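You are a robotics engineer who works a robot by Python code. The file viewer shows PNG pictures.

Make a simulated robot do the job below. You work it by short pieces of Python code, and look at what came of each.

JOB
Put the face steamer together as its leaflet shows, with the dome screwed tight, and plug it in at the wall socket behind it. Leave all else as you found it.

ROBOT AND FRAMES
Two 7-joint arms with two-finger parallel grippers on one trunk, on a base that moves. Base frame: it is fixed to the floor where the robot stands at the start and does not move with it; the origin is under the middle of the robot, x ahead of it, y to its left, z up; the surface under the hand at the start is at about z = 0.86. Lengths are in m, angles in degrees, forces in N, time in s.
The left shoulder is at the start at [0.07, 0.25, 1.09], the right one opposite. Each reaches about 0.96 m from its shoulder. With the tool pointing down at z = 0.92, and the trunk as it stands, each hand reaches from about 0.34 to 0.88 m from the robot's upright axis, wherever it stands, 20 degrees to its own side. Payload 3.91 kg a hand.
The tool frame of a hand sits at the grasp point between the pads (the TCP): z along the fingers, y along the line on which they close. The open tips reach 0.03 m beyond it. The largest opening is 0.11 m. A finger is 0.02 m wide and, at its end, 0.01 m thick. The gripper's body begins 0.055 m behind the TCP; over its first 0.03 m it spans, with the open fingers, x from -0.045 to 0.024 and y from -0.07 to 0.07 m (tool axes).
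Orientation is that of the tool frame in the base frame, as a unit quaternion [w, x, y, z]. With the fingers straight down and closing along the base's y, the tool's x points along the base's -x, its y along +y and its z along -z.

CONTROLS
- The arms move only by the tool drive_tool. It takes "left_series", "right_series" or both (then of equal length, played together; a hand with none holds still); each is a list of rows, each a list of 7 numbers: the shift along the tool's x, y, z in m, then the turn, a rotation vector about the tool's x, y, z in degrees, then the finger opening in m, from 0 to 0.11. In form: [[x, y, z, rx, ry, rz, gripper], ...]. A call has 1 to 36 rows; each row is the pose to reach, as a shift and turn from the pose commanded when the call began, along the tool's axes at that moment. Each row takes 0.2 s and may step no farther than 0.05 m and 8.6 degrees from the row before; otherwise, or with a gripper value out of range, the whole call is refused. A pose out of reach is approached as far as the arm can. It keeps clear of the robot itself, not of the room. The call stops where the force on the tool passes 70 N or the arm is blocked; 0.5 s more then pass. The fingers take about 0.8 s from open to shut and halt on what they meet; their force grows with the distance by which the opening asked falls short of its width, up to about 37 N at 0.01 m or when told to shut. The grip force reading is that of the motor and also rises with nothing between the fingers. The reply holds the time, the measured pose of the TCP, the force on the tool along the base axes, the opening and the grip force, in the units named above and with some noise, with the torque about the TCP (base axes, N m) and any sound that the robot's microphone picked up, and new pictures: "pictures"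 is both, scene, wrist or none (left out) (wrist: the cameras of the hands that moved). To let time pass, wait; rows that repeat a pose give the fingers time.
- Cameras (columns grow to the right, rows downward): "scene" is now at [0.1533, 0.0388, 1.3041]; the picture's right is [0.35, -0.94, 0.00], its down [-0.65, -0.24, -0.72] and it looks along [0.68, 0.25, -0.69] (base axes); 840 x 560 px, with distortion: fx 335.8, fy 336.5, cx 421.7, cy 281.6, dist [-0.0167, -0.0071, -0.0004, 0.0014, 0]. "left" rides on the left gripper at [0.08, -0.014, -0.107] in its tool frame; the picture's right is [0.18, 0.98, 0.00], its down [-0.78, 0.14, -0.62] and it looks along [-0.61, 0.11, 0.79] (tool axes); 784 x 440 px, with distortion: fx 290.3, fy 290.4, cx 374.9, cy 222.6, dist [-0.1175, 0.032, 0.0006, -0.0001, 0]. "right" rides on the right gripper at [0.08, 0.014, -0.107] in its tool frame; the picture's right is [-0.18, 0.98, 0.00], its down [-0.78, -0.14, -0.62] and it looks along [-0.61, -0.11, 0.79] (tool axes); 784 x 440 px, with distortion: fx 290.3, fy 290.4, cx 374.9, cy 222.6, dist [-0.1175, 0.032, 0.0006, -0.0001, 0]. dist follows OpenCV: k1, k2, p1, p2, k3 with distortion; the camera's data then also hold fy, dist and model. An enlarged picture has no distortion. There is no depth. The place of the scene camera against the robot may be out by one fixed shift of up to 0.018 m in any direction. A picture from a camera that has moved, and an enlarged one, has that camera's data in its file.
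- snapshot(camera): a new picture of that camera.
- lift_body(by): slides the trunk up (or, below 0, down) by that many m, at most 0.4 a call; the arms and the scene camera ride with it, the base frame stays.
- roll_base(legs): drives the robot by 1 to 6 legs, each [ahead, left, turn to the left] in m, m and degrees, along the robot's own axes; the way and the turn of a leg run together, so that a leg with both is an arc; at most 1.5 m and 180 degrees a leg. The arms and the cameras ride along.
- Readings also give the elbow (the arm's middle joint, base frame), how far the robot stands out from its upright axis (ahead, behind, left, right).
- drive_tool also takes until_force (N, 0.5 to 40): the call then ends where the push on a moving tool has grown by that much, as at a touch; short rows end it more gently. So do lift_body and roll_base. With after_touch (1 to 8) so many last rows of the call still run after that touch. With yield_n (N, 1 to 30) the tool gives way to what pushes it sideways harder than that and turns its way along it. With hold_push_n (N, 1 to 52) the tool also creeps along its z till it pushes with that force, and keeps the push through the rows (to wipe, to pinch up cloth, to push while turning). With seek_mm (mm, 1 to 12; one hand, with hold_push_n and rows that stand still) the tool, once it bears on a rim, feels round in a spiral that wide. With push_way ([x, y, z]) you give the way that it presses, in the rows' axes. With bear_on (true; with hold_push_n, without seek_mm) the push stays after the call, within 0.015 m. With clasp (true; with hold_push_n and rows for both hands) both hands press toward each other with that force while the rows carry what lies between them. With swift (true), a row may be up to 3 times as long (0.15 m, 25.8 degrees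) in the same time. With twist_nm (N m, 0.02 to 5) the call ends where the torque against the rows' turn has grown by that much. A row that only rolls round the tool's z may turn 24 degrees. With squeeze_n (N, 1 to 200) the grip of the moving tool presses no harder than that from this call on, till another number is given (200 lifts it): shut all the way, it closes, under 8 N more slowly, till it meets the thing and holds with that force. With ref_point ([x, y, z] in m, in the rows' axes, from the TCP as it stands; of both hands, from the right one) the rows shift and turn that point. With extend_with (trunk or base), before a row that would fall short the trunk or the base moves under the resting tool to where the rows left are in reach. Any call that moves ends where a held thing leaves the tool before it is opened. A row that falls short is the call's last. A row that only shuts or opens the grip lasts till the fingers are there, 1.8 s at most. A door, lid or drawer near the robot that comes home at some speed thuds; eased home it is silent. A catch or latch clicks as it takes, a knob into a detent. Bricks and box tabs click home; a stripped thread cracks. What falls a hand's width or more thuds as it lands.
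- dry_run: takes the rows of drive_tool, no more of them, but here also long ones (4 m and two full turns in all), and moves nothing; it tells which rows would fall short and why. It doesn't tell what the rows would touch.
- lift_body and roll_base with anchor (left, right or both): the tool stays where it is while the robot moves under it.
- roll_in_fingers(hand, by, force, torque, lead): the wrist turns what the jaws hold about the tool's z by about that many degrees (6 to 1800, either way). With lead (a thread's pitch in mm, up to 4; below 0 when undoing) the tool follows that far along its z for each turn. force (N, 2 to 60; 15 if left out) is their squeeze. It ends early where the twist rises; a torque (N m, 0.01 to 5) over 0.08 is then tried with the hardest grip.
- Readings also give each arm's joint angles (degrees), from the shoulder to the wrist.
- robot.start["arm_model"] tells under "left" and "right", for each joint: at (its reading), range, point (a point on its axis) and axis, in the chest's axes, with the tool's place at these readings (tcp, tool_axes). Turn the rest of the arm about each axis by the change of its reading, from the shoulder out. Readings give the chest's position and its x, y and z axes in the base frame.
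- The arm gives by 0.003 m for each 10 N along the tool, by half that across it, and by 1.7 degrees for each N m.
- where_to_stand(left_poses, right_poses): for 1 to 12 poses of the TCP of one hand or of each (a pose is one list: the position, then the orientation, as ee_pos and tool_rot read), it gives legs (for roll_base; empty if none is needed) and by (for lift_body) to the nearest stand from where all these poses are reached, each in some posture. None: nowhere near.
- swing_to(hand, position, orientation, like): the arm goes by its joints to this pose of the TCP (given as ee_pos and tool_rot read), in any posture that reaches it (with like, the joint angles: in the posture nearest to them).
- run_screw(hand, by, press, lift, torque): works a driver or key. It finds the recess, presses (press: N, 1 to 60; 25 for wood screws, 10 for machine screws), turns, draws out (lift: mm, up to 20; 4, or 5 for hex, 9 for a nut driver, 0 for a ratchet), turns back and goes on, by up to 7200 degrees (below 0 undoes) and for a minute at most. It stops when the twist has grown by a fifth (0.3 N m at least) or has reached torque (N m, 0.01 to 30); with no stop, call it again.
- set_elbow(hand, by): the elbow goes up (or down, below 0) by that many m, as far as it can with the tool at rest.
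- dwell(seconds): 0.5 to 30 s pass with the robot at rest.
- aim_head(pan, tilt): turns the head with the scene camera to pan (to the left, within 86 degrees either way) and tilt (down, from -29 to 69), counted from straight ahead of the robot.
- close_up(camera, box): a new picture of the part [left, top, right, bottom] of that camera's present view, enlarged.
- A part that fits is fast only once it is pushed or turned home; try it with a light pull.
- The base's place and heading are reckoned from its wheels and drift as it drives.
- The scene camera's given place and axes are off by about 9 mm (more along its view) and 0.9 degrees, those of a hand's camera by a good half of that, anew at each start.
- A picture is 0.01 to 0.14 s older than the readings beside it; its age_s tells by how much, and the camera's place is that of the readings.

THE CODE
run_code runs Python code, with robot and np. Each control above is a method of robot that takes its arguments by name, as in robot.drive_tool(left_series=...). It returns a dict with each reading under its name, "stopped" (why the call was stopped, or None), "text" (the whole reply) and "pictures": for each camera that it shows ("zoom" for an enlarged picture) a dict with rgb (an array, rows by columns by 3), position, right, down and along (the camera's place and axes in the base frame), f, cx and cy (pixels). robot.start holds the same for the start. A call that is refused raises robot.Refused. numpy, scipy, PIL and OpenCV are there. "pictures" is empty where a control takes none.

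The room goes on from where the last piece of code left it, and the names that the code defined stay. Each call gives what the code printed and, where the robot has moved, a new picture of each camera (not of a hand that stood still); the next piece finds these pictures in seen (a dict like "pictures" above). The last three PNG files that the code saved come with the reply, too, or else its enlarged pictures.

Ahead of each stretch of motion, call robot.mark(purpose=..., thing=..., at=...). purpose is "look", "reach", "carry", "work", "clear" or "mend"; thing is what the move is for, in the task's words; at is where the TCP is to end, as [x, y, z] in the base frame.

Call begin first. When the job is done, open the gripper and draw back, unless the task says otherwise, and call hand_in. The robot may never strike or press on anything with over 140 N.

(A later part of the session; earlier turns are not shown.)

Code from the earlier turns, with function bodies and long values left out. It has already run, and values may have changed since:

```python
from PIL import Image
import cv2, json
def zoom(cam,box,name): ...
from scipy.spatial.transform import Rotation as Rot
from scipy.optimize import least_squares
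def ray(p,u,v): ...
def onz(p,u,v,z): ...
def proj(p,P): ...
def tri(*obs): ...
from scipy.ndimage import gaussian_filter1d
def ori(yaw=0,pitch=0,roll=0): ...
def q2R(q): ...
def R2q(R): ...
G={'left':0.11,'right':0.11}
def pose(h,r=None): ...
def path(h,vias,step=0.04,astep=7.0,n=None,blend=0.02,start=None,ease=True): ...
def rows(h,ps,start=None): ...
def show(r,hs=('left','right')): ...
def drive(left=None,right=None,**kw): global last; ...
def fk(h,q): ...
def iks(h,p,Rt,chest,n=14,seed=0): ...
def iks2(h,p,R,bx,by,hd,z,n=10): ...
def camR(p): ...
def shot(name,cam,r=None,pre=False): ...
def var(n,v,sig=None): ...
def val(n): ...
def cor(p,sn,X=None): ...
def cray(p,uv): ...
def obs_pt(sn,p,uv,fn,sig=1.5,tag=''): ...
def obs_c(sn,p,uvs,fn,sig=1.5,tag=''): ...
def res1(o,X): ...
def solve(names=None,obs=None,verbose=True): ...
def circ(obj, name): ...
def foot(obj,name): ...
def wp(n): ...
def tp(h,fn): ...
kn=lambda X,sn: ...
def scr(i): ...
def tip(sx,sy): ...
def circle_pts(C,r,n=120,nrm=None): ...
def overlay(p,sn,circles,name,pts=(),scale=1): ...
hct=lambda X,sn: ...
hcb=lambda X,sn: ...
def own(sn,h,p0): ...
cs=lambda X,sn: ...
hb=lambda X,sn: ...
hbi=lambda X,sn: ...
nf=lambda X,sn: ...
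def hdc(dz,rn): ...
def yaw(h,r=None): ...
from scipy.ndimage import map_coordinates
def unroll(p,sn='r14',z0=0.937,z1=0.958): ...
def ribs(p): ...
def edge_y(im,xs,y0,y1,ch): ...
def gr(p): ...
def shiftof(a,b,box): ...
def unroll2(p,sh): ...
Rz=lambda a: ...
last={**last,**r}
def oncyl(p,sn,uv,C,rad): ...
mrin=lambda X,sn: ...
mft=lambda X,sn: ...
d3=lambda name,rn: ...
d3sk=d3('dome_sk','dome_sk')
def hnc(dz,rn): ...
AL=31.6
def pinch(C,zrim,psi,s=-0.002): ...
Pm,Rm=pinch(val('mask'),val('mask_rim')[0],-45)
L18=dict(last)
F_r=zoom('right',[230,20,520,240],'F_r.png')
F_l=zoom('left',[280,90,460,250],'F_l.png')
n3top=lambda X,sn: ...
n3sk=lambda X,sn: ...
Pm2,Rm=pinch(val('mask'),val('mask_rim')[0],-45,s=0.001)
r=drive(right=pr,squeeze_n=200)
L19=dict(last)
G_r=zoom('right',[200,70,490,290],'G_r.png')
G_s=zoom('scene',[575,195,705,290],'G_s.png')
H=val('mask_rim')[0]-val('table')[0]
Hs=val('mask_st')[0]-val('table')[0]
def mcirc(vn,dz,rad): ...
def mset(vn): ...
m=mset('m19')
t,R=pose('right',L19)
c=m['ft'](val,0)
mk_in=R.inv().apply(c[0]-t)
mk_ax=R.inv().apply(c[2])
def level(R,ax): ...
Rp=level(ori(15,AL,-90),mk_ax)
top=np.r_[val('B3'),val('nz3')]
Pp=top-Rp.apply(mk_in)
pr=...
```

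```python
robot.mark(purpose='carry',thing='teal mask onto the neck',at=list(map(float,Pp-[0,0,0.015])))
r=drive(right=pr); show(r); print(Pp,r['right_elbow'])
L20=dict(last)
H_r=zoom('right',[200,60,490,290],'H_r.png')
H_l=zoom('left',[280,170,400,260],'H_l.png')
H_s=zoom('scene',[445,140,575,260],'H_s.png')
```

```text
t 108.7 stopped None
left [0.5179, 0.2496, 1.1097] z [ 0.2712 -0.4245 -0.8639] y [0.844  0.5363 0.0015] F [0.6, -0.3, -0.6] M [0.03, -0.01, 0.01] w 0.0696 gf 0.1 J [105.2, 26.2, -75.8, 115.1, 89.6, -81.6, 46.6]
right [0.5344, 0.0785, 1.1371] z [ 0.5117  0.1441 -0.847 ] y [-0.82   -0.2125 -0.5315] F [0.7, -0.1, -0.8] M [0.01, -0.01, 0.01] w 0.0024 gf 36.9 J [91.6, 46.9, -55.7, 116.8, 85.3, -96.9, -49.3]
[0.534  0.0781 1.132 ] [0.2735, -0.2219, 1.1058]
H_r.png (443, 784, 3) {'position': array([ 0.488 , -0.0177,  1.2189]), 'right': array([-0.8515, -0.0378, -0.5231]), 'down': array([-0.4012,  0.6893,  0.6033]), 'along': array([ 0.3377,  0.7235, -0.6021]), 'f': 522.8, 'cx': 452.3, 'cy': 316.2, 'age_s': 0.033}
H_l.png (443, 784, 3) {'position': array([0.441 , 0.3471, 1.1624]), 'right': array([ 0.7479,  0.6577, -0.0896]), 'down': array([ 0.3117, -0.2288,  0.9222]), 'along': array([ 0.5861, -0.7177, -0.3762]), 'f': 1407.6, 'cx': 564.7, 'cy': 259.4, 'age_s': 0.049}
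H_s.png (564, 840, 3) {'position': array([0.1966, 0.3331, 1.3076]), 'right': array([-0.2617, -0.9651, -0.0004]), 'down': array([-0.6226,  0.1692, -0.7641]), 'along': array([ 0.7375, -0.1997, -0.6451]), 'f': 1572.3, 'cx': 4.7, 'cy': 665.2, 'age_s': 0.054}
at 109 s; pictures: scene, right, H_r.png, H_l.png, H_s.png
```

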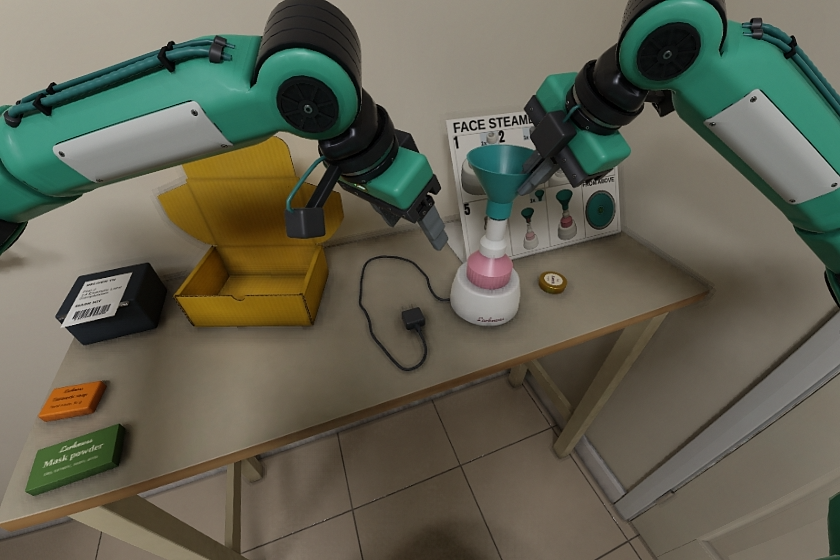

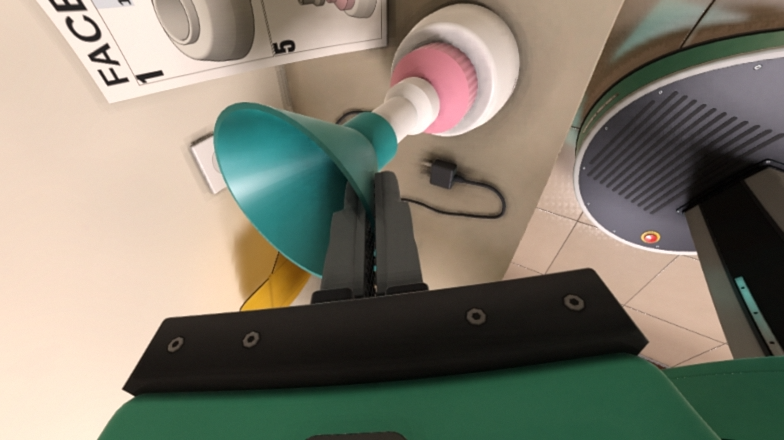

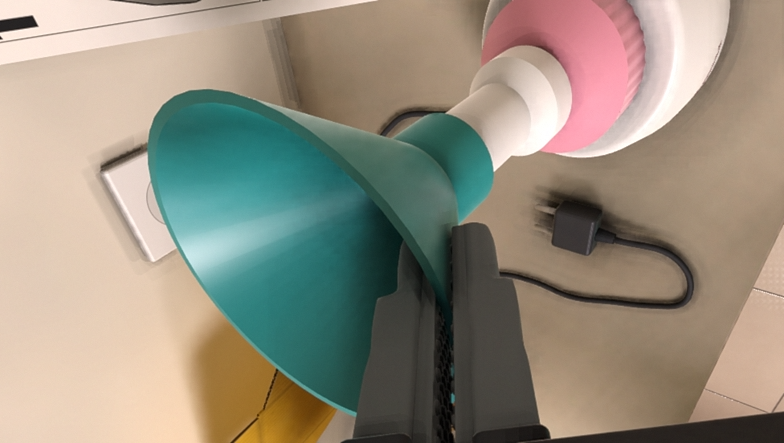

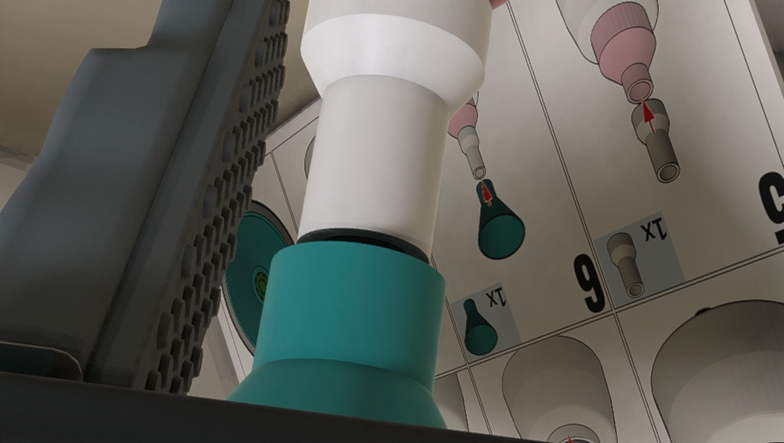

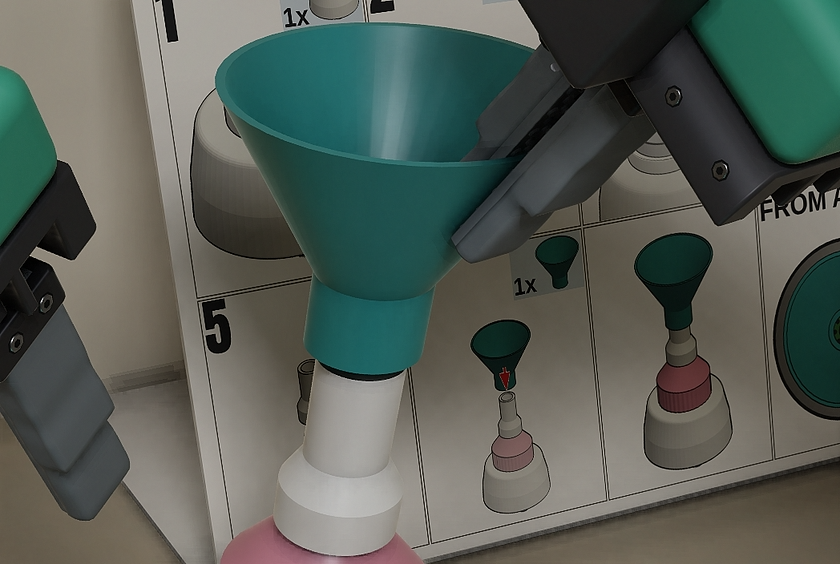

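```python
shot('s20','scene',L20);shot('l20','left',L20);shot('r20','right',L20); own('r20','right',H_r); own('l20','left',H_l)
t,R=pose('right',L20); ax=R.apply(mk_ax)
var('m20',[*(t+R.apply(mk_in)),ax[0],ax[1]],[0.004,0.004,0.004,0.03,0.03]); m=mset('m20')
n3sh=lambda X,sn:(np.r_[X('B3'),X('nz3')+X('neck_sh')-X('neck_top')[0]],X('neck_top')[1]); n3bot=lambda X,sn:(np.r_[X('B3'),X('nz3')+X('hn_dz')[1]],X('hn_r')[0])
obs_c('r20',H_r,[(148,150),(205,89),(200,287),(300,385),(320,140),(415,245)],m['rim'],2,'m')
obs_c('r20',H_r,[(438,113),(493,168),(475,128)],m['ft'],1.5,'m')
obs_c('r20',H_r,[(410,143),(457,200),(440,166)],m['st'],2,'m')
obs_c('r20',H_r,[(495,81),(531,122),(519,93)],n3sh,1.5,'n3');obs_c('r20',H_r,[(510,57),(556,105),(540,70)],n3sk,1.5,'n3');obs_c('r20',H_r,[(524,45),(571,93),(555,58)],n3bot,1.5,'n3')
obs_c('l20',H_l,[(272,259),(446,283),(330,241),(400,253)],m['ft'],1.5,'m');obs_c('l20',H_l,[(310,358),(390,367)],m['st'],2,'m')
obs_c('l20',H_l,[(297,243),(432,262),(340,228),(400,238)],n3top,1.5,'n3');obs_c('l20',H_l,[(322,93),(447,107),(370,74)],n3sh,2,'n3');obs_c('l20',H_l,[(301,48),(485,72),(370,13)],n3sk,2,'n3')
obs_c('s20',H_s,[(216,80),(360,23),(440,168),(300,146),(500,38)],m['rim'],1.5,'m')
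obs_c('s20',H_s,[(304,340),(365,375),(420,357)],m['ft'],2,'m');obs_c('s20',H_s,[(312,275),(385,301),(433,286)],m['st'],2,'m')
obs_c('s20',H_s,[(365,382),(314,360),(405,372)],n3top,2,'n3');obs_c('s20',H_s,[(350,476),(302,452),(393,461)],n3sh,2,'n3');obs_c('s20',H_s,[(276,482),(402,492),(345,518)],n3sk,2,'n3');obs_c('s20',H_s,[(340,555)],n3bot,2,'n3')
solve(['m20','B3','nz3','sh_s20','sh_l20','sh_r20','sh_l18','sh_s16','sh_r16','sh_s17','sh_l17','sh_r17','hn'])
c=m['ft'](val,0); print('stem',c[0],'axis',c[2],'offset',np.r_[val('B3'),val('nz3')]-c[0])
cc=[f(val,0) for f in (m['rim'],m['st'],m['ft'],n3top,n3sh,n3sk,n3bot)]
overlay(H_l,'l20',cc,'o1.png');overlay(H_r,'r20',cc,'o2.png');overlay(H_s,'s20',cc,'o3.png');
```

```text
m20 [0.5852 0.0918 1.0555 0.0021 0.0014] +- [0.0003 0.0004 0.0003 0.0038 0.0035]
B3 [0.5856 0.0915] +- [0.0002 0.0002]
nz3 [1.0498] +- [0.0003]
hn [0.5847 0.0916 1.0733] +- [0.0003 0.0003 0.0002]
[('basein', 'r2', 2.8), ('base', 'r2', 3.4), ('cup', 's4', 2.9), ('hcb', 's5', 3.1), ('base', 's10', 3.5), ('wide', 's15', 3.9), ('neck2', 'l16', 2.4), ('neck2', 'l16', 3.6), ('h', 'r17', 1.5), ('h', 'r17', 1.6)]
stem [0.5852 0.0918 1.0555] axis [0.0021 0.0014 1.    ] offset [ 0.0005 -0.0003 -0.0056]
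at 109 s; pictures: o1.png, o2.png, o3.png
```

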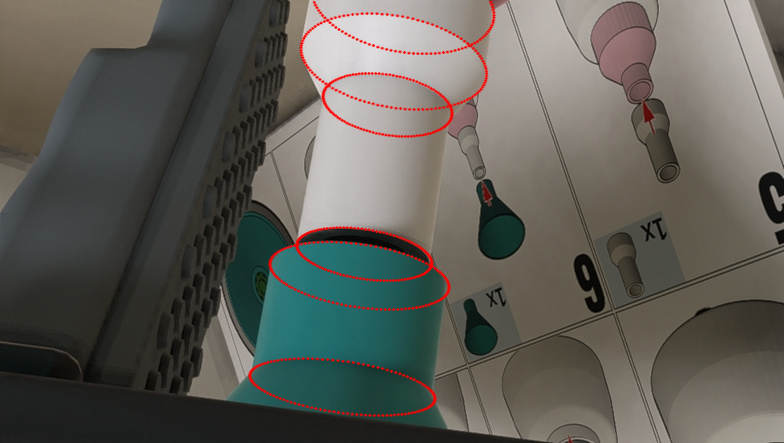

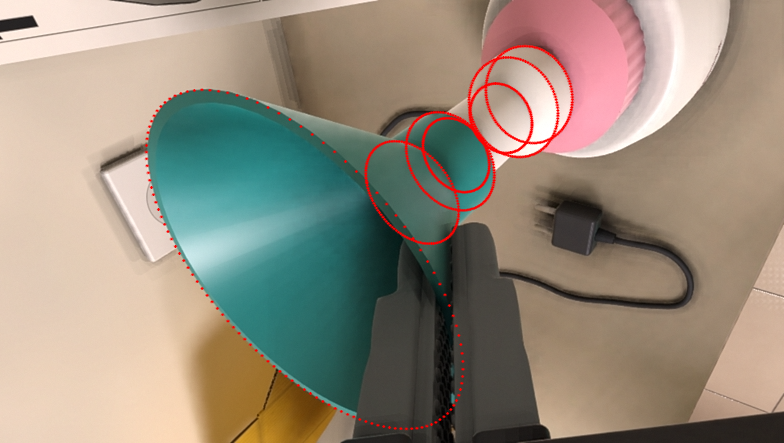

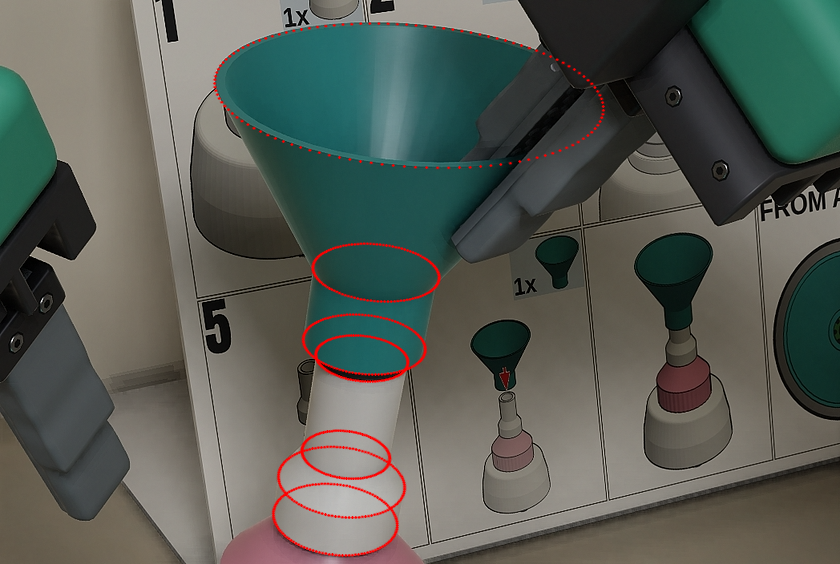

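```python
t,R=pose('right'); d=np.array([0.0003,-0.0001,0])
pr=[(t+d+[0,0,-dz],R,0.0) for dz in (0.003,0.007,0.011,0.015,0.019,0.023,0.027,0.031,0.034)]
r=drive(right=pr,until_force=7); show(r,['right']); print(r['text'].split('\n')[-3:]); print(t-pose('right')[0])
I_l=zoom('left',[280,170,400,260],'I_l.png')
I_s=zoom('scene',[430,140,570,330],'I_s.png')
```

```text
t 110.9 stopped stopped in row 8 (right hand): the force on the tool changed by as much as was asked; the commanded pose now lies on the row's line, as far along as the tool got
right [0.5354, 0.08, 1.115] z [ 0.5195  0.1425 -0.8425] y [-0.8152 -0.2126 -0.5387] F [1.1, -0.6, 0.2] M [0.01, -0.03, -0.03] w 0.0024 gf 37.7 J [89.1, 48.0, -56.3, 118.8, 83.1, -95.0, -48.9]
['head pan, tilt: [-3.1, 39.9]', 'heard: snap, pop', "stopped in row 8 (right hand): the force on the tool changed by as much as was asked; the commanded pose now lies on the row's line, as far along as the tool got"]
[-0.001  -0.0015  0.0221]
I_l.png (443, 784, 3) {'position': array([0.4411, 0.3471, 1.1624]), 'right': array([ 0.7477,  0.6579, -0.0897]), 'down': array([ 0.3119, -0.2287,  0.9222]), 'along': array([ 0.5862, -0.7175, -0.3763]), 'f': 1407.6, 'cx': 564.7, 'cy': 259.4, 'age_s': 0.038}
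I_s.png (564, 840, 3) {'position': array([0.1964, 0.3331, 1.3076]), 'right': array([-0.2617, -0.9652, -0.0005]), 'down': array([-0.6224,  0.1691, -0.7642]), 'along': array([ 0.7376, -0.1997, -0.645 ]), 'f': 994.7, 'cx': 187.1, 'cy': 420.7, 'age_s': 0.044}
at 111 s; pictures: scene, right, I_l.png, I_s.png
```

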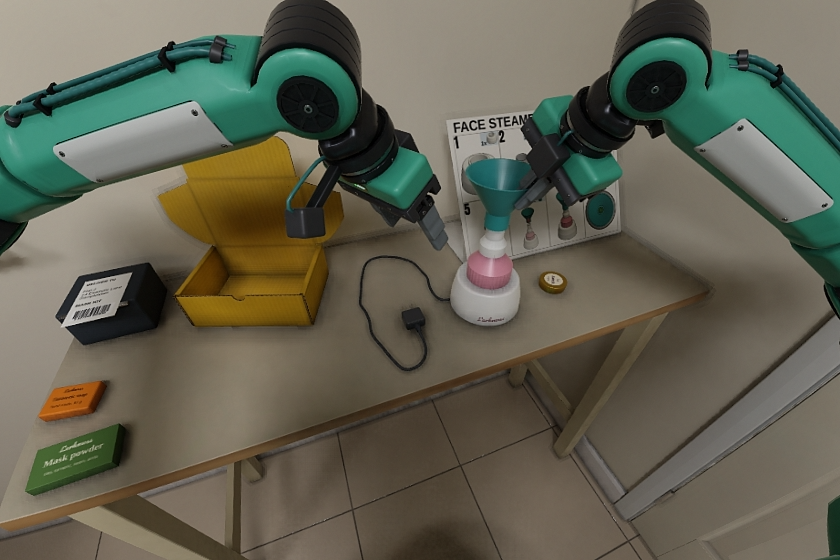

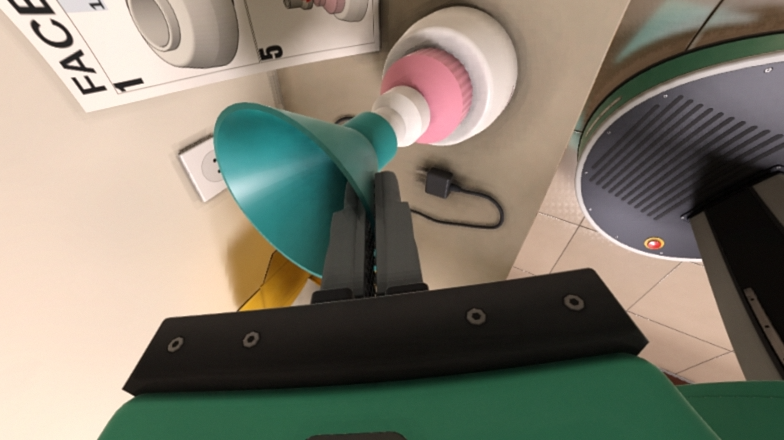

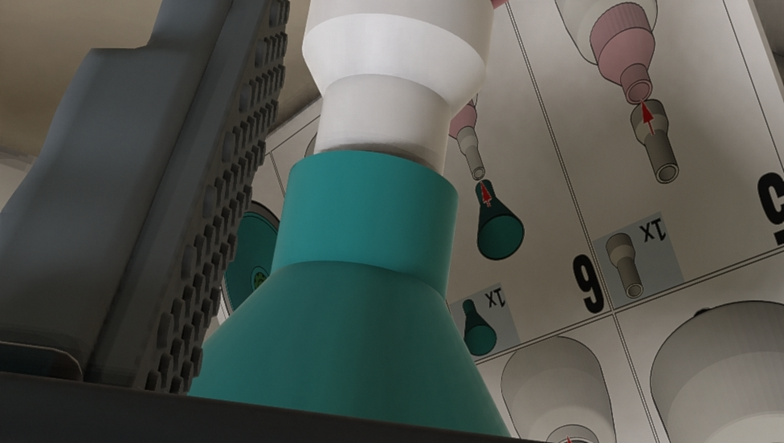

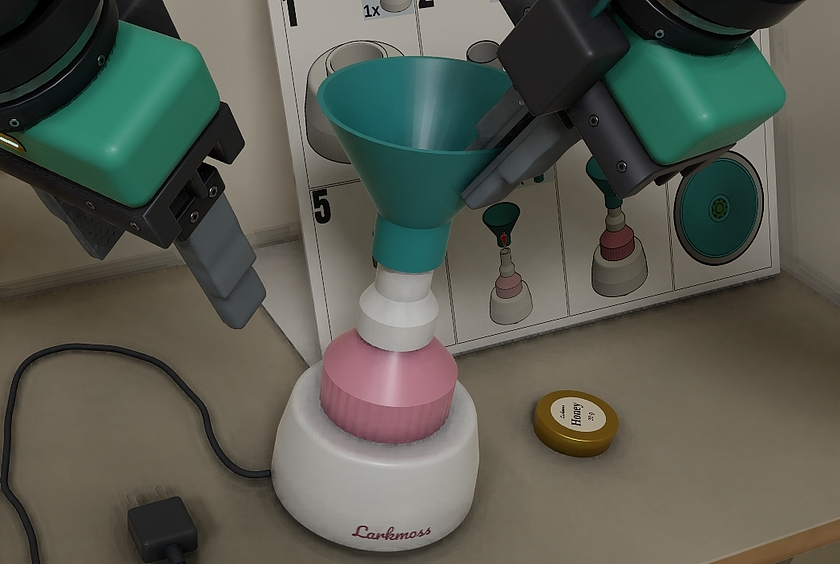

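```python
L21=dict(last); shot('s21','scene',L21);shot('l21','left',L21);shot('r21','right',L21)
def cmp(a,b,box):
    A=cv2.GaussianBlur(a['rgb'].sum(2).astype(np.float32)/3,(0,0),1.2);Bb=cv2.GaussianBlur(b['rgb'].sum(2).astype(np.float32)/3,(0,0),1.2)
    l,t_,r_,bt=box; Y,X=np.mgrid[t_:bt,l:r_]
    return least_squares(lambda v:(v[2]*map_coordinates(Bb,[Y+v[1],X+v[0]],order=1)+v[3]-A[t_:bt,l:r_]).ravel(),[0,0,1,0],loss='soft_l1',f_scale=4).x[:2]
print('neck px shift',cmp(H_l,I_l,(295,5,480,110)),'leaflet',cmp(H_l,I_l,(580,20,720,290)))
var('m21',val('m20')+[0,0,-0.022,0,0],[0.003,0.003,0.005,0.02,0.02]); m=mset('m21')
obs_c('l21',I_l,[(290,171),(458,198),(355,150),(420,163)],m['ft'],1.5,'m');obs_c('l21',I_l,[(330,261),(410,274),(272,273)],m['st'],2,'m')
obs_c('l21',I_l,[(322,93),(447,107),(370,74)],n3sh,2,'n3');obs_c('l21',I_l,[(301,48),(485,72),(370,13)],n3sk,2,'n3')
obs_c('s21',I_s,[(317,93),(405,56),(460,155),(370,141)],m['rim'],1.5,'m');obs_c('s21',I_s,[(410,273),(372,250)],m['ft'],1.5,'m')
obs_c('s21',I_s,[(395,350),(357,327)],n3bot,1.5,'n3')
solve(['m21','sh_s21','sh_l21'],verbose=False); print(val('m21'),'engaged',val('nz3')-val('m21')[2], 'tool says',pose('right')[0]+pose('right')[1].apply(mk_in))
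```

```text
neck px shift [ 1.313  -0.5661] leaflet [-0.9267  0.3043]
[ 0.5865  0.0907  1.0331 -0.0047  0.0083] engaged [0.0167] tool says [0.5877 0.0936 1.033 ]
at 111 s; pictures: none, as the robot has not moved
```

```python
t,R=pose('right')
robot.mark(purpose='mend',thing='teal mask (push home again)',at=list(map(float,t-[0,0,0.003])))
r=drive(right=[(t,R,0.0)]*4,hold_push_n=7,push_way=list(map(float,R.inv().apply([0,0,-1.]))),bear_on=True); show(r,['right']); print(r['text'].split('\n')[-3:]); print(t-pose('right')[0])
J_l=zoom('left',[280,170,400,260],'J_l.png')
print('neck px shift',cmp(H_l,J_l,(295,5,480,100)),'mask shift',cmp(I_l,J_l,(270,135,470,290)))
```

```text
t 111.9 stopped None
right [0.5331, 0.0795, 1.115] z [ 0.5241  0.1447 -0.8393] y [-0.8106 -0.2175 -0.5437] F [-0.1, -0.9, 6.6] M [0.03, -0.23, -0.01] w 0.0024 gf 36.8 J [88.9, 48.1, -56.2, 119.0, 82.9, -94.7, -49.1]
['chest position: [0.0422, 0.3715, 1.0872]', 'chest axes: [[0.9777, -0.2099, -0.0033], [0.2099, 0.9777, 0.0006], [0.0031, -0.0013, 1.0]]', 'head pan, tilt: [-3.1, 39.9]']
[0.0023 0.0005 0.    ]
J_l.png (443, 784, 3) {'position': array([0.4408, 0.3472, 1.1624]), 'right': array([ 0.7479,  0.6577, -0.0895]), 'down': array([ 0.3115, -0.2288,  0.9223]), 'along': array([ 0.5862, -0.7177, -0.3761]), 'f': 1407.6, 'cx': 564.7, 'cy': 259.4, 'age_s': 0.05}
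neck px shift [ 3.2008 -0.9739] mask shift [ 0.7278 -0.7425]
at 112 s; pictures: scene, J_l.png
```

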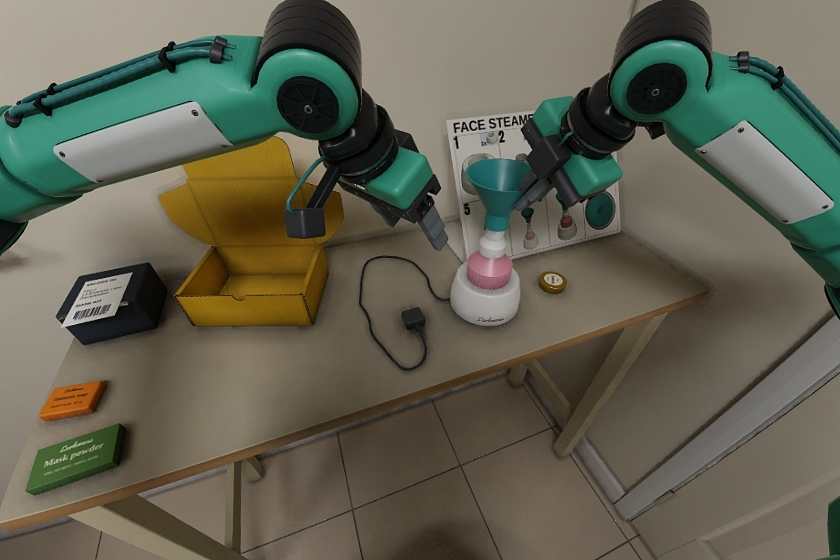

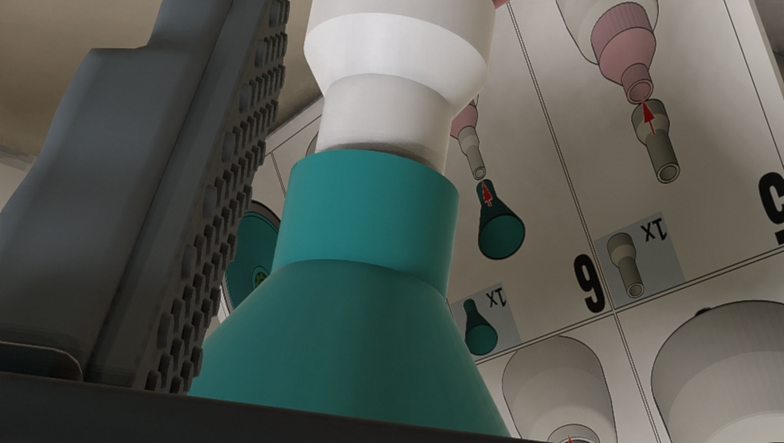

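```python
K_l=zoom('left',[280,90,460,250],'K_l.png')
for nm,b in dict(leaflet=(400,200,520,330),cord=(600,20,760,100),baseL=(200,0,235,110),baseR=(440,0,490,120),domeL=(232,125,262,185),domeR=(385,140,420,205),neckL=(255,215,285,270),neckR=(335,225,368,285),neckbot=(280,190,350,240)).items(): print(nm,cmp(F_l,K_l,b))
Image.fromarray(np.hstack([cv2.resize(p['rgb'][100:330,210:430],None,fx=2.4,fy=2.4,interpolation=cv2.INTER_CUBIC) for p in(F_l,K_l)])).save('o1.png')
K_r=zoom('right',[340,30,500,175],'K_r.png')
```

```text
K_l.png (443, 784, 3) {'position': array([0.4408, 0.3472, 1.1624]), 'right': array([ 0.7479,  0.6577, -0.0895]), 'down': array([ 0.3115, -0.2288,  0.9223]), 'along': array([ 0.5862, -0.7177, -0.3761]), 'f': 778.1, 'cx': 405.8, 'cy': 368.9, 'age_s': 0.05}
leaflet [ 0. -0.]
cord [-0.5717  1.7309]
baseL [0. 0.]
baseR [-0.3545  0.2724]
domeL [-0.0083  1.007 ]
domeR [-0.0053  0.9793]
neckL [ 0. -0.]
neckR [ 0.3081 -0.5163]
neckbot [0.0067 0.0189]
K_r.png (443, 784, 3) {'position': array([ 0.4856, -0.0165,  1.1967]), 'right': array([-0.8454, -0.0391, -0.5328]), 'down': array([-0.4081,  0.6907,  0.597 ]), 'along': array([ 0.3446,  0.7221, -0.5998]), 'f': 808.7, 'cx': 255.9, 'cy': 576.6, 'age_s': 0.033}
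at 112 s; pictures: K_l.png, o1.png, K_r.png
```

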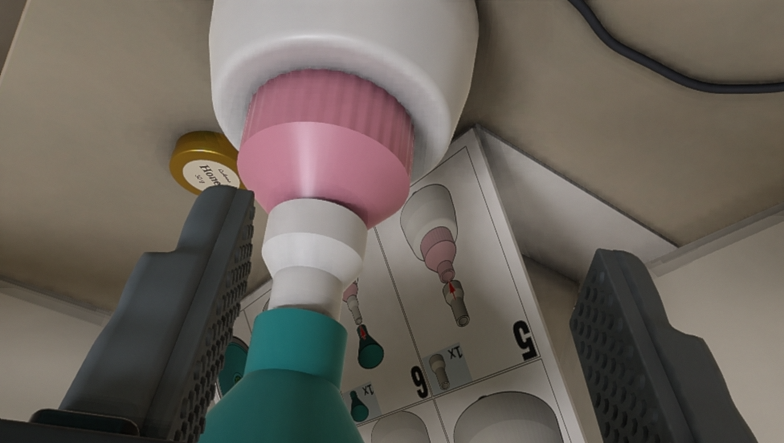

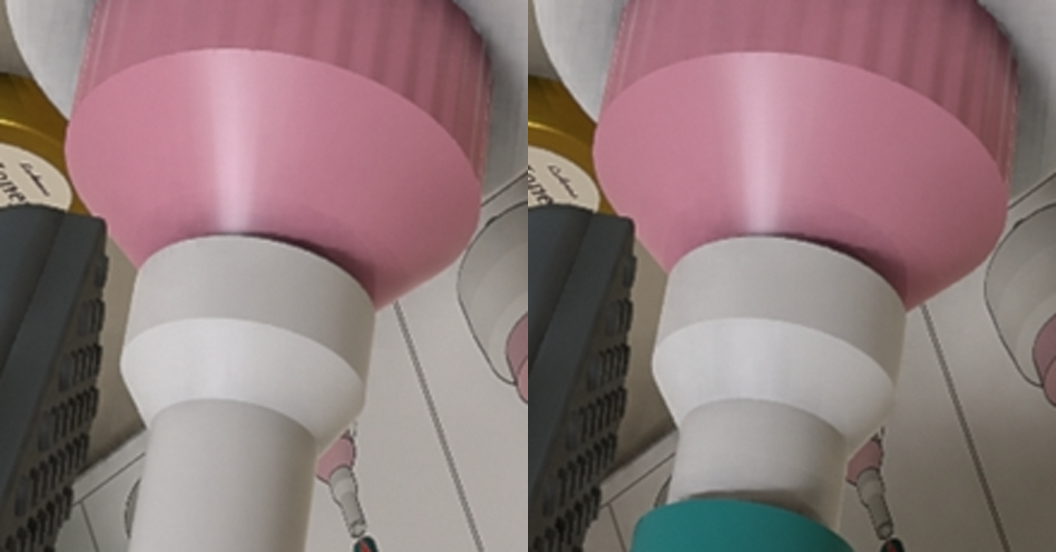

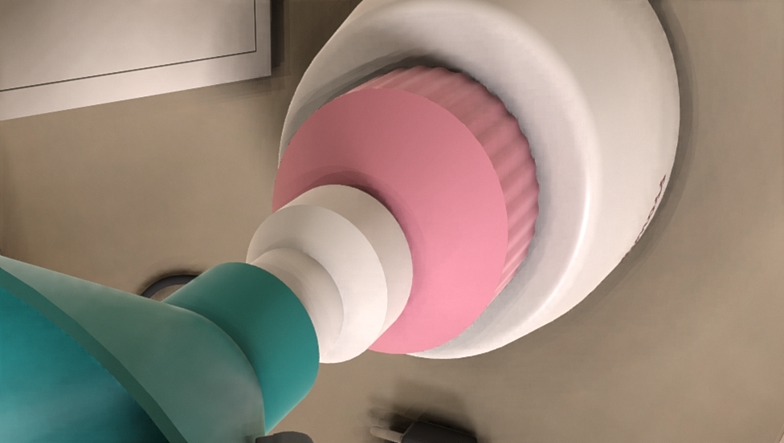

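```python
def xedge(p,rows_,x0,w=9):
    g=gaussian_filter1d(p['rgb'].astype(float),1.0,axis=0); d=np.sqrt((gaussian_filter1d(g,1.3,axis=1,order=1)**2).sum(2)); out=[]
    for y in rows_:
        a=int(x0(y))-w; c=d[y,a:a+2*w+1]; k=int(np.argmax(c[1:-1]))+1; out.append(a+k+0.5*(c[k-1]-c[k+1])/(c[k-1]-2*c[k]+c[k+1]))
    return np.array(out)
lin=lambda a,b:(range(a[1],b[1]),lambda y:a[0]+(b[0]-a[0])*(y-a[1])/(b[1]-a[1]))
E=dict(baseL=lin((212,5),(210,60)),baseR=lin((479,5),(472,70)),board=lin((497,185),(515,245)),domeR=lin((414,150),(411,175)),domeL=lin((247,105),(239,145)),neckL=lin((264,222),(261,245)),neckR=lin((367,238),(364,256)),tubeR=lin((344,292),(341,308)))
for k,(rr,f) in E.items(): print(k,np.median(xedge(K_l,rr,f,5)-xedge(F_l,rr,f,5)).round(2))
E2=dict(board=lin((512,8),(560,140)),skL=lin((307,4),(302,35)),skR=lin((490,12),(486,60)),tubeL=lin((321,102),(316,135)),tubeR=lin((447,115),(443,150)))
for k,(rr,f) in E2.items(): print(k,[np.median(xedge(p,rr,f)-xedge(H_l,rr,f)).round(2) for p in (I_l,J_l)])
```

```text
baseL 0.27
baseR -0.46
board -1.01
domeR -0.25
domeL 0.22
neckL 1.59
neckR 1.33
tubeR 3.17
board [np.float64(-1.09), np.float64(-0.03)]
skL [np.float64(1.49), np.float64(3.27)]
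skR [np.float64(1.12), np.float64(2.8)]
tubeL [np.float64(0.95), np.float64(2.18)]
tubeR [np.float64(0.98), np.float64(2.5)]
at 112 s; pictures: none, as the robot has not moved
```

```python
def step(h,d,rv=(0,0,0),n=2,**kw):
    global last
    t,R=pose(h); dl=R.inv().apply(d); rl=R.inv().apply(rv)
    r=robot.drive_tool(**{h+'_series':[[*map(float,dl*k/n),*map(float,rl*k/n),G[h]] for k in range(1,n+1)]},**kw); last={**last,**r}
    snd=[l for l in r['text'].split('\n') if 'heard' in l]
    print(r['t'],r[h+'_ee_pos'],'z',pose(h)[1].apply([0,0,1]),'F',r[h+'_ft_force'],'M',r[h+'_moment'],snd,r['stopped'])
    return r,snd
robot.mark(purpose='mend',thing='white neck and mask (light pull)',at=list(map(float,pose('right')[0]+[0,0,0.004])))
for dz in (0.002,0.001,0.001,0.003):
    r,snd=step('right',np.array([0,0,dz]),n=1)
    if snd or r['right_ft_force'][2]<-2.5: break
M_l=zoom('left',[280,170,400,260],'M_l.png'); M_l2=zoom('left',[280,90,460,250],'M_l2.png')
```

```text
112.4 [0.5342, 0.0786, 1.1143] z [ 0.5188  0.1459 -0.8423] F [1.0, -0.8, 2.4] M [-0.01, -0.06, -0.02] [] None
112.8 [0.5346, 0.0788, 1.1145] z [ 0.5179  0.1444 -0.8432] F [0.1, -0.6, 1.6] M [-0.02, -0.06, -0.05] [] None
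113.5 [0.5346, 0.078, 1.1164] z [ 0.5152  0.1444 -0.8448] F [0.7, -0.6, -0.4] M [-0.04, 0.0, -0.03] [] None
114.0 [0.5354, 0.08, 1.1197] z [ 0.5152  0.1444 -0.8448] F [0.0, -0.4, -0.3] M [-0.02, 0.02, 0.03] [] None
M_l.png (443, 784, 3) {'position': array([0.441 , 0.3471, 1.1625]), 'right': array([ 0.7479,  0.6578, -0.0896]), 'down': array([ 0.3117, -0.2288,  0.9223]), 'along': array([ 0.5862, -0.7176, -0.3762]), 'f': 1407.6, 'cx': 564.7, 'cy': 259.4, 'age_s': 0.039}
M_l2.png (443, 784, 3) {'position': array([0.441 , 0.3471, 1.1625]), 'right': array([ 0.7479,  0.6578, -0.0896]), 'down': array([ 0.3117, -0.2288,  0.9223]), 'along': array([ 0.5862, -0.7176, -0.3762]), 'f': 778.1, 'cx': 405.8, 'cy': 368.9, 'age_s': 0.039}
at 114 s; pictures: scene, right, M_l.png, M_l2.png
```

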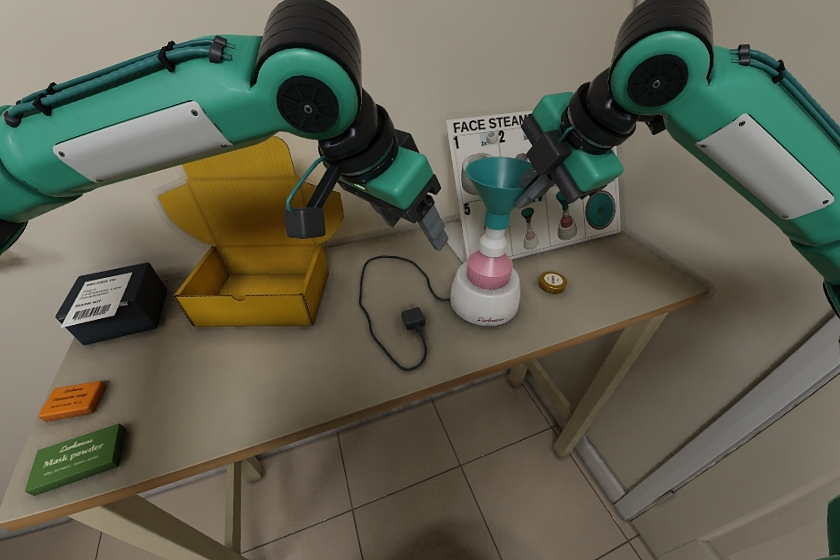

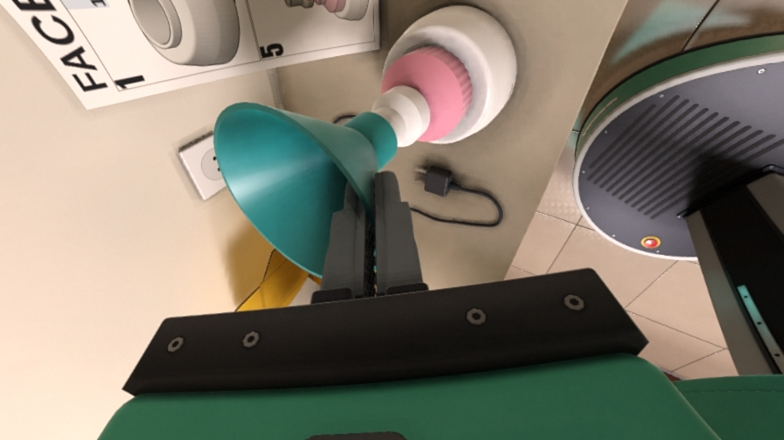

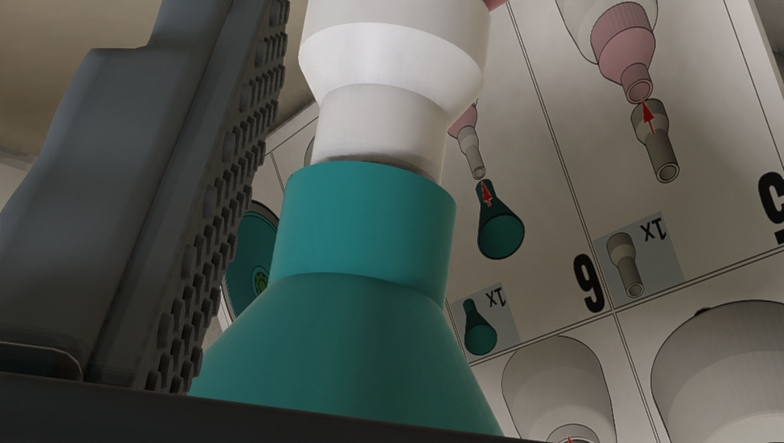

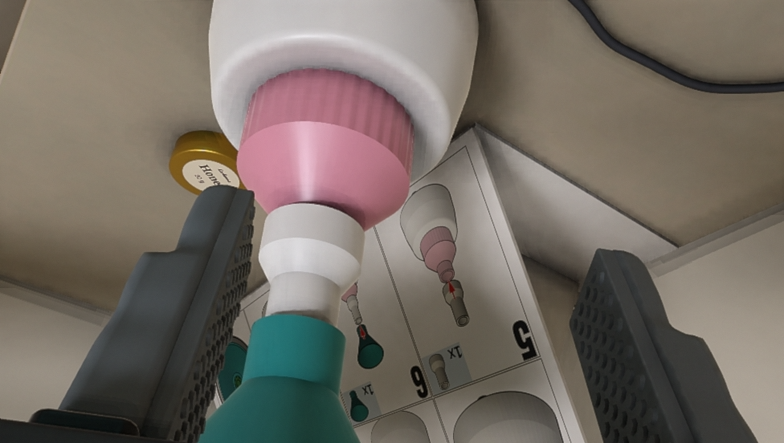

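```python
robot.mark(purpose='mend',thing='white neck with mask (push home on the dome)',at=[0.535,0.079,1.114])
t,R=pose('right'); yv=np.array([-np.sin(np.radians(15)),np.cos(np.radians(15)),0]); R2=Rot.from_rotvec(yv*np.radians(0.5))*R; c=np.array([0.0008,0.0,0.0004])
r=drive(right=[(t+c*0.5+[0,0,0.003],R2,0),(t+c+[0,0,0.005],R2,0),(t+c+[0,0,0.005],R2,0),(t+c+[0,0,0.002],R2,0),(t+c+[0,0,-0.001],R2,0),(t+c+[0,0,-0.002],R2,0)]); show(r,['right']); snd=[l for l in r['text'].split('\n') if 'heard' in l]; print(snd)
for k in range(6):
    if snd or r['right_ft_force'][2]>9: break
    r,snd=step('right',np.array([0,0,-0.001]),n=1)
N_l=zoom('left',[280,170,400,260],'N_l.png')
for k,(rr,f) in E2.items(): print(k,np.median(xedge(N_l,rr,f)-xedge(H_l,rr,f)).round(2))
```

```text
t 116.1 stopped None
right [0.537, 0.0788, 1.1185] z [ 0.5058  0.1405 -0.8512] y [-0.8227 -0.2181 -0.5249] F [0.7, -0.4, -0.5] M [0.01, -0.07, 0.05] w 0.0024 gf 36.8 J [89.5, 47.5, -56.2, 118.0, 83.8, -95.9, -49.5]
[]
116.6 [0.5353, 0.0782, 1.1164] z [ 0.5069  0.1424 -0.8502] F [0.8, 1.1, -1.1] M [0.05, -0.02, 0.01] [] None
117.0 [0.5354, 0.0783, 1.1163] z [ 0.5069  0.1424 -0.8502] F [-0.5, -0.7, 2.5] M [0.0, -0.04, -0.02] [] None
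117.4 [0.535, 0.0785, 1.1161] z [ 0.5081  0.1407 -0.8497] F [-1.7, 0.2, 4.8] M [0.0, -0.21, -0.03] [] None
117.9 [0.5348, 0.0785, 1.1159] z [ 0.5099  0.1393 -0.8489] F [-1.7, 0.1, 4.5] M [0.0, -0.19, -0.02] [] None
118.2 [0.5333, 0.0786, 1.1148] z [ 0.5131  0.141  -0.8467] F [-1.0, -1.0, 6.7] M [0.06, -0.23, -0.04] [] None
118.6 [0.535, 0.0781, 1.1162] z [ 0.5165  0.1432 -0.8442] F [-0.1, 0.2, 7.1] M [0.09, -0.23, -0.03] [] None
N_l.png (443, 784, 3) {'position': array([0.4405, 0.3472, 1.1626]), 'right': array([ 0.748 ,  0.6577, -0.0892]), 'down': array([ 0.3112, -0.2288,  0.9224]), 'along': array([ 0.5863, -0.7177, -0.3759]), 'f': 1407.6, 'cx': 564.7, 'cy': 259.4, 'age_s': 0.05}
board 0.55
skL -1.63
skR -2.07
tubeL -1.6
tubeR -2.37
at 119 s; pictures: scene, right, N_l.png
```

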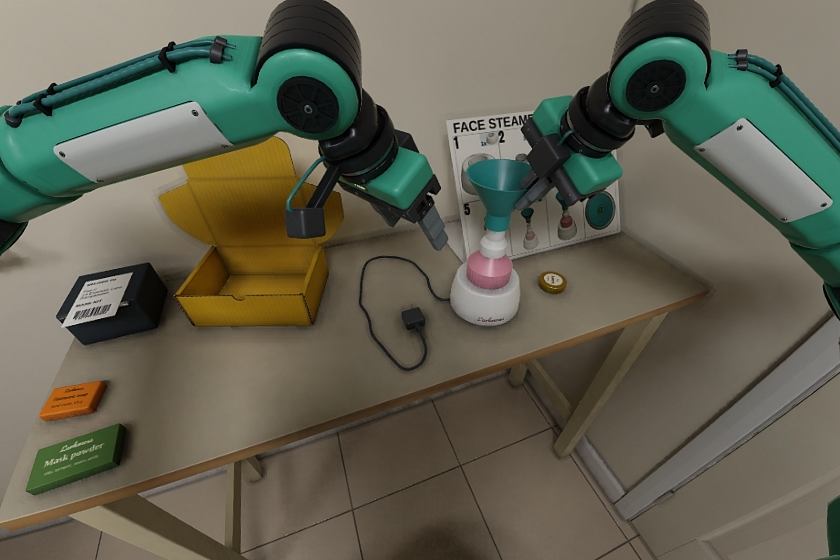

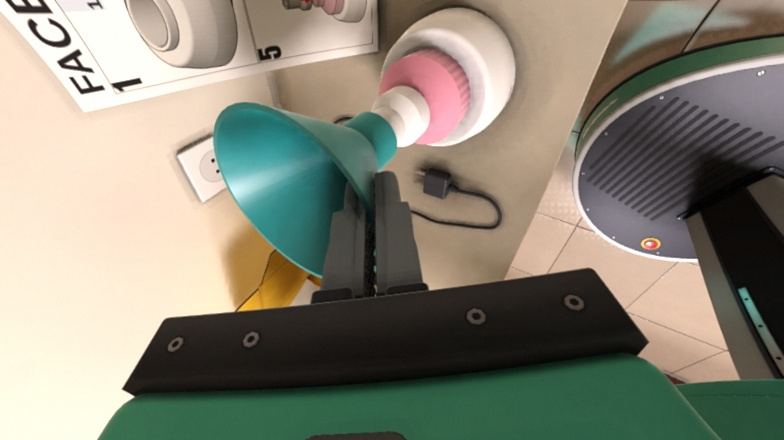

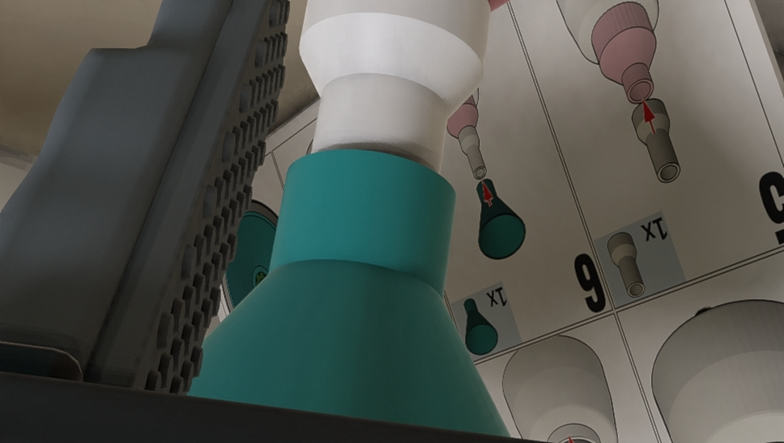

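```python
t,R=pose('right')
robot.mark(purpose='clear',thing='teal mask',at=[0.45,0.02,1.17])
r=drive(right=[(t+[0,0,0.003],R,0.0),(t+[0,0,0.0042],R,0.0),(t+[0,0,0.0042],R,0.022)]); show(r,['right']); print([l for l in r['text'].split('\n') if 'heard' in l])
t,R=pose('right')
Rn=ori(-60,85); Pn=np.r_[val('B3'),1.0065]-Rn.apply([0.0095,0,0.02])
pl=path('left',[(Pn+Rn.apply([0,0,-0.075]),Rn,0.062),(Pn,Rn,0.062)],step=0.025,astep=7.5,blend=0.012)
pr=path('right',[(t+R.apply([0,0,-0.06]),R,0.022),([0.45,0.02,1.17],R,0.05)],step=0.02,blend=0.012,n=8); pr+=[pr[-1]]*(len(pl)-len(pr))
print(Pn,len(pl),robot.dry_run(left_series=rows('left',pl),right_series=rows('right',pr))['text']); print(np.array([p for p,_,_ in pl]))
```

```text
t 119.5 stopped None
right [0.5347, 0.0785, 1.1148] z [ 0.5069  0.1424 -0.8502] y [-0.8215 -0.219  -0.5265] F [-0.4, -0.4, -0.3] M [0.01, -0.02, -0.02] w 0.0223 gf 0.0 J [89.2, 47.6, -56.2, 118.1, 83.7, -95.7, -49.5]
[]
[0.5761 0.1081 1.0177] 12 every row is in reach
[[0.5192 0.2455 1.1036]
 [0.5219 0.2354 1.0926]
 [0.5246 0.2253 1.0816]
 [0.5273 0.2152 1.0706]
 [0.53   0.2052 1.0596]
 [0.5327 0.1951 1.0486]
 [0.5354 0.185  1.0376]
 [0.5391 0.1738 1.0276]
 [0.548  0.1567 1.0228]
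 [0.5596 0.1365 1.0206]
 [0.5714 0.1162 1.0185]
 [0.5761 0.1081 1.0177]]
at 120 s; pictures: scene, right
```

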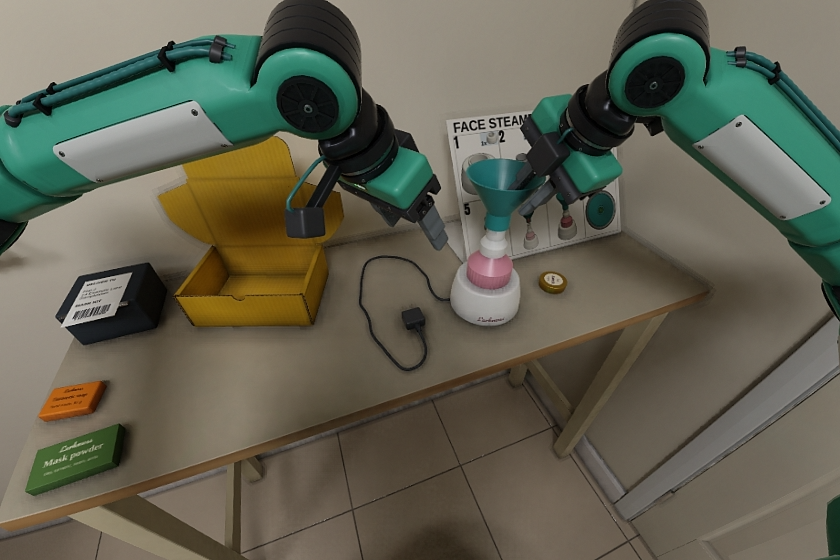

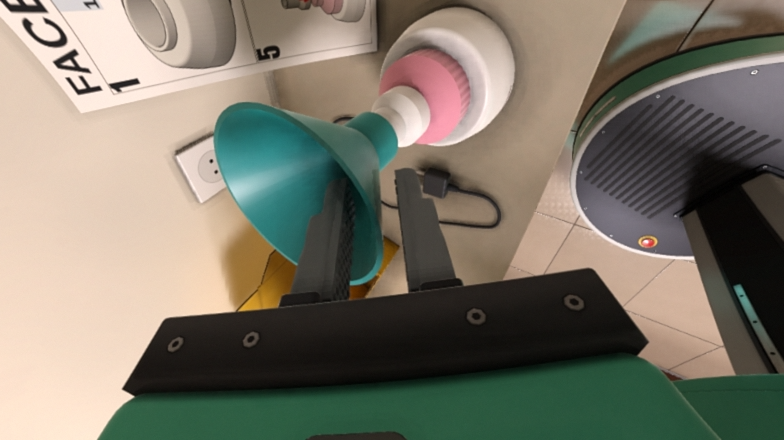

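```python
print(last['left_elbow'])
Rn=ori(-60,77); Pn=np.r_[val('B3'),1.0068]-Rn.apply([0.0095,0,0.019])
pl=path('left',[(Pn+Rn.apply([0,0,-0.075]),Rn,0.062),(Pn,Rn,0.062)],step=0.025,astep=7.5,blend=0.012)
pr=path('right',[(t+R.apply([0,0,-0.06]),R,0.022),([0.45,0.02,1.17],R,0.05)],step=0.02,blend=0.012,n=8); pr+=[pr[-1]]*(len(pl)-len(pr))
print(Pn,len(pl),robot.dry_run(left_series=rows('left',pl),right_series=rows('right',pr))['text'])
robot.mark(purpose='mend',thing='white neck (push home by its shoulder)',at=list(map(float,Pn)))
r=drive(left=pl,right=pr); show(r); print(r['left_elbow'],r['right_elbow'])
L22=dict(last)
O_l=zoom('left',[260,90,510,260],'O_l.png')
O_r=zoom('right',[260,60,440,220],'O_r.png')
```

```text
[0.5368, 0.6882, 1.1919]
[0.5774 0.1057 1.0203] 11 every row is in reach
t 122.7 stopped None
left [0.5771, 0.1048, 1.0197] z [ 0.4848 -0.8452 -0.2252] y [ 0.867   0.4983 -0.0037] F [-0.3, -0.2, -0.7] M [0.03, -0.03, -0.02] w 0.0616 gf 0.1 J [78.1, 17.9, -81.0, 111.5, 17.1, -48.9, 65.9]
right [0.4493, 0.0202, 1.1705] z [ 0.5071  0.1392 -0.8505] y [-0.822  -0.2184 -0.5259] F [-0.2, 0.3, 0.0] M [-0.06, 0.0, -0.02] w 0.0496 gf 0.1 J [93.0, 58.8, -47.4, 123.1, 96.6, -101.7, -52.0]
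[0.5522, 0.6261, 1.0113] [0.198, -0.2601, 1.1116]
O_l.png (443, 784, 3) {'position': array([0.5038, 0.2028, 0.9646]), 'right': array([ 0.8323,  0.5251, -0.1778]), 'down': array([-0.0873,  0.4407,  0.8935]), 'along': array([ 0.5475, -0.7281,  0.4125]), 'f': 723.8, 'cx': 364.3, 'cy': 347.6, 'age_s': 0.03}
O_r.png (443, 784, 3) {'position': array([ 0.4028, -0.0755,  1.2545]), 'right': array([-0.855 , -0.0416, -0.517 ]), 'down': array([-0.3966,  0.6947,  0.6001]), 'along': array([ 0.3342,  0.7182, -0.6105]), 'f': 760.5, 'cx': 461.9, 'cy': 450.1, 'age_s': 0.048}
at 123 s; pictures: scene, right, left, O_l.png, O_r.png
```

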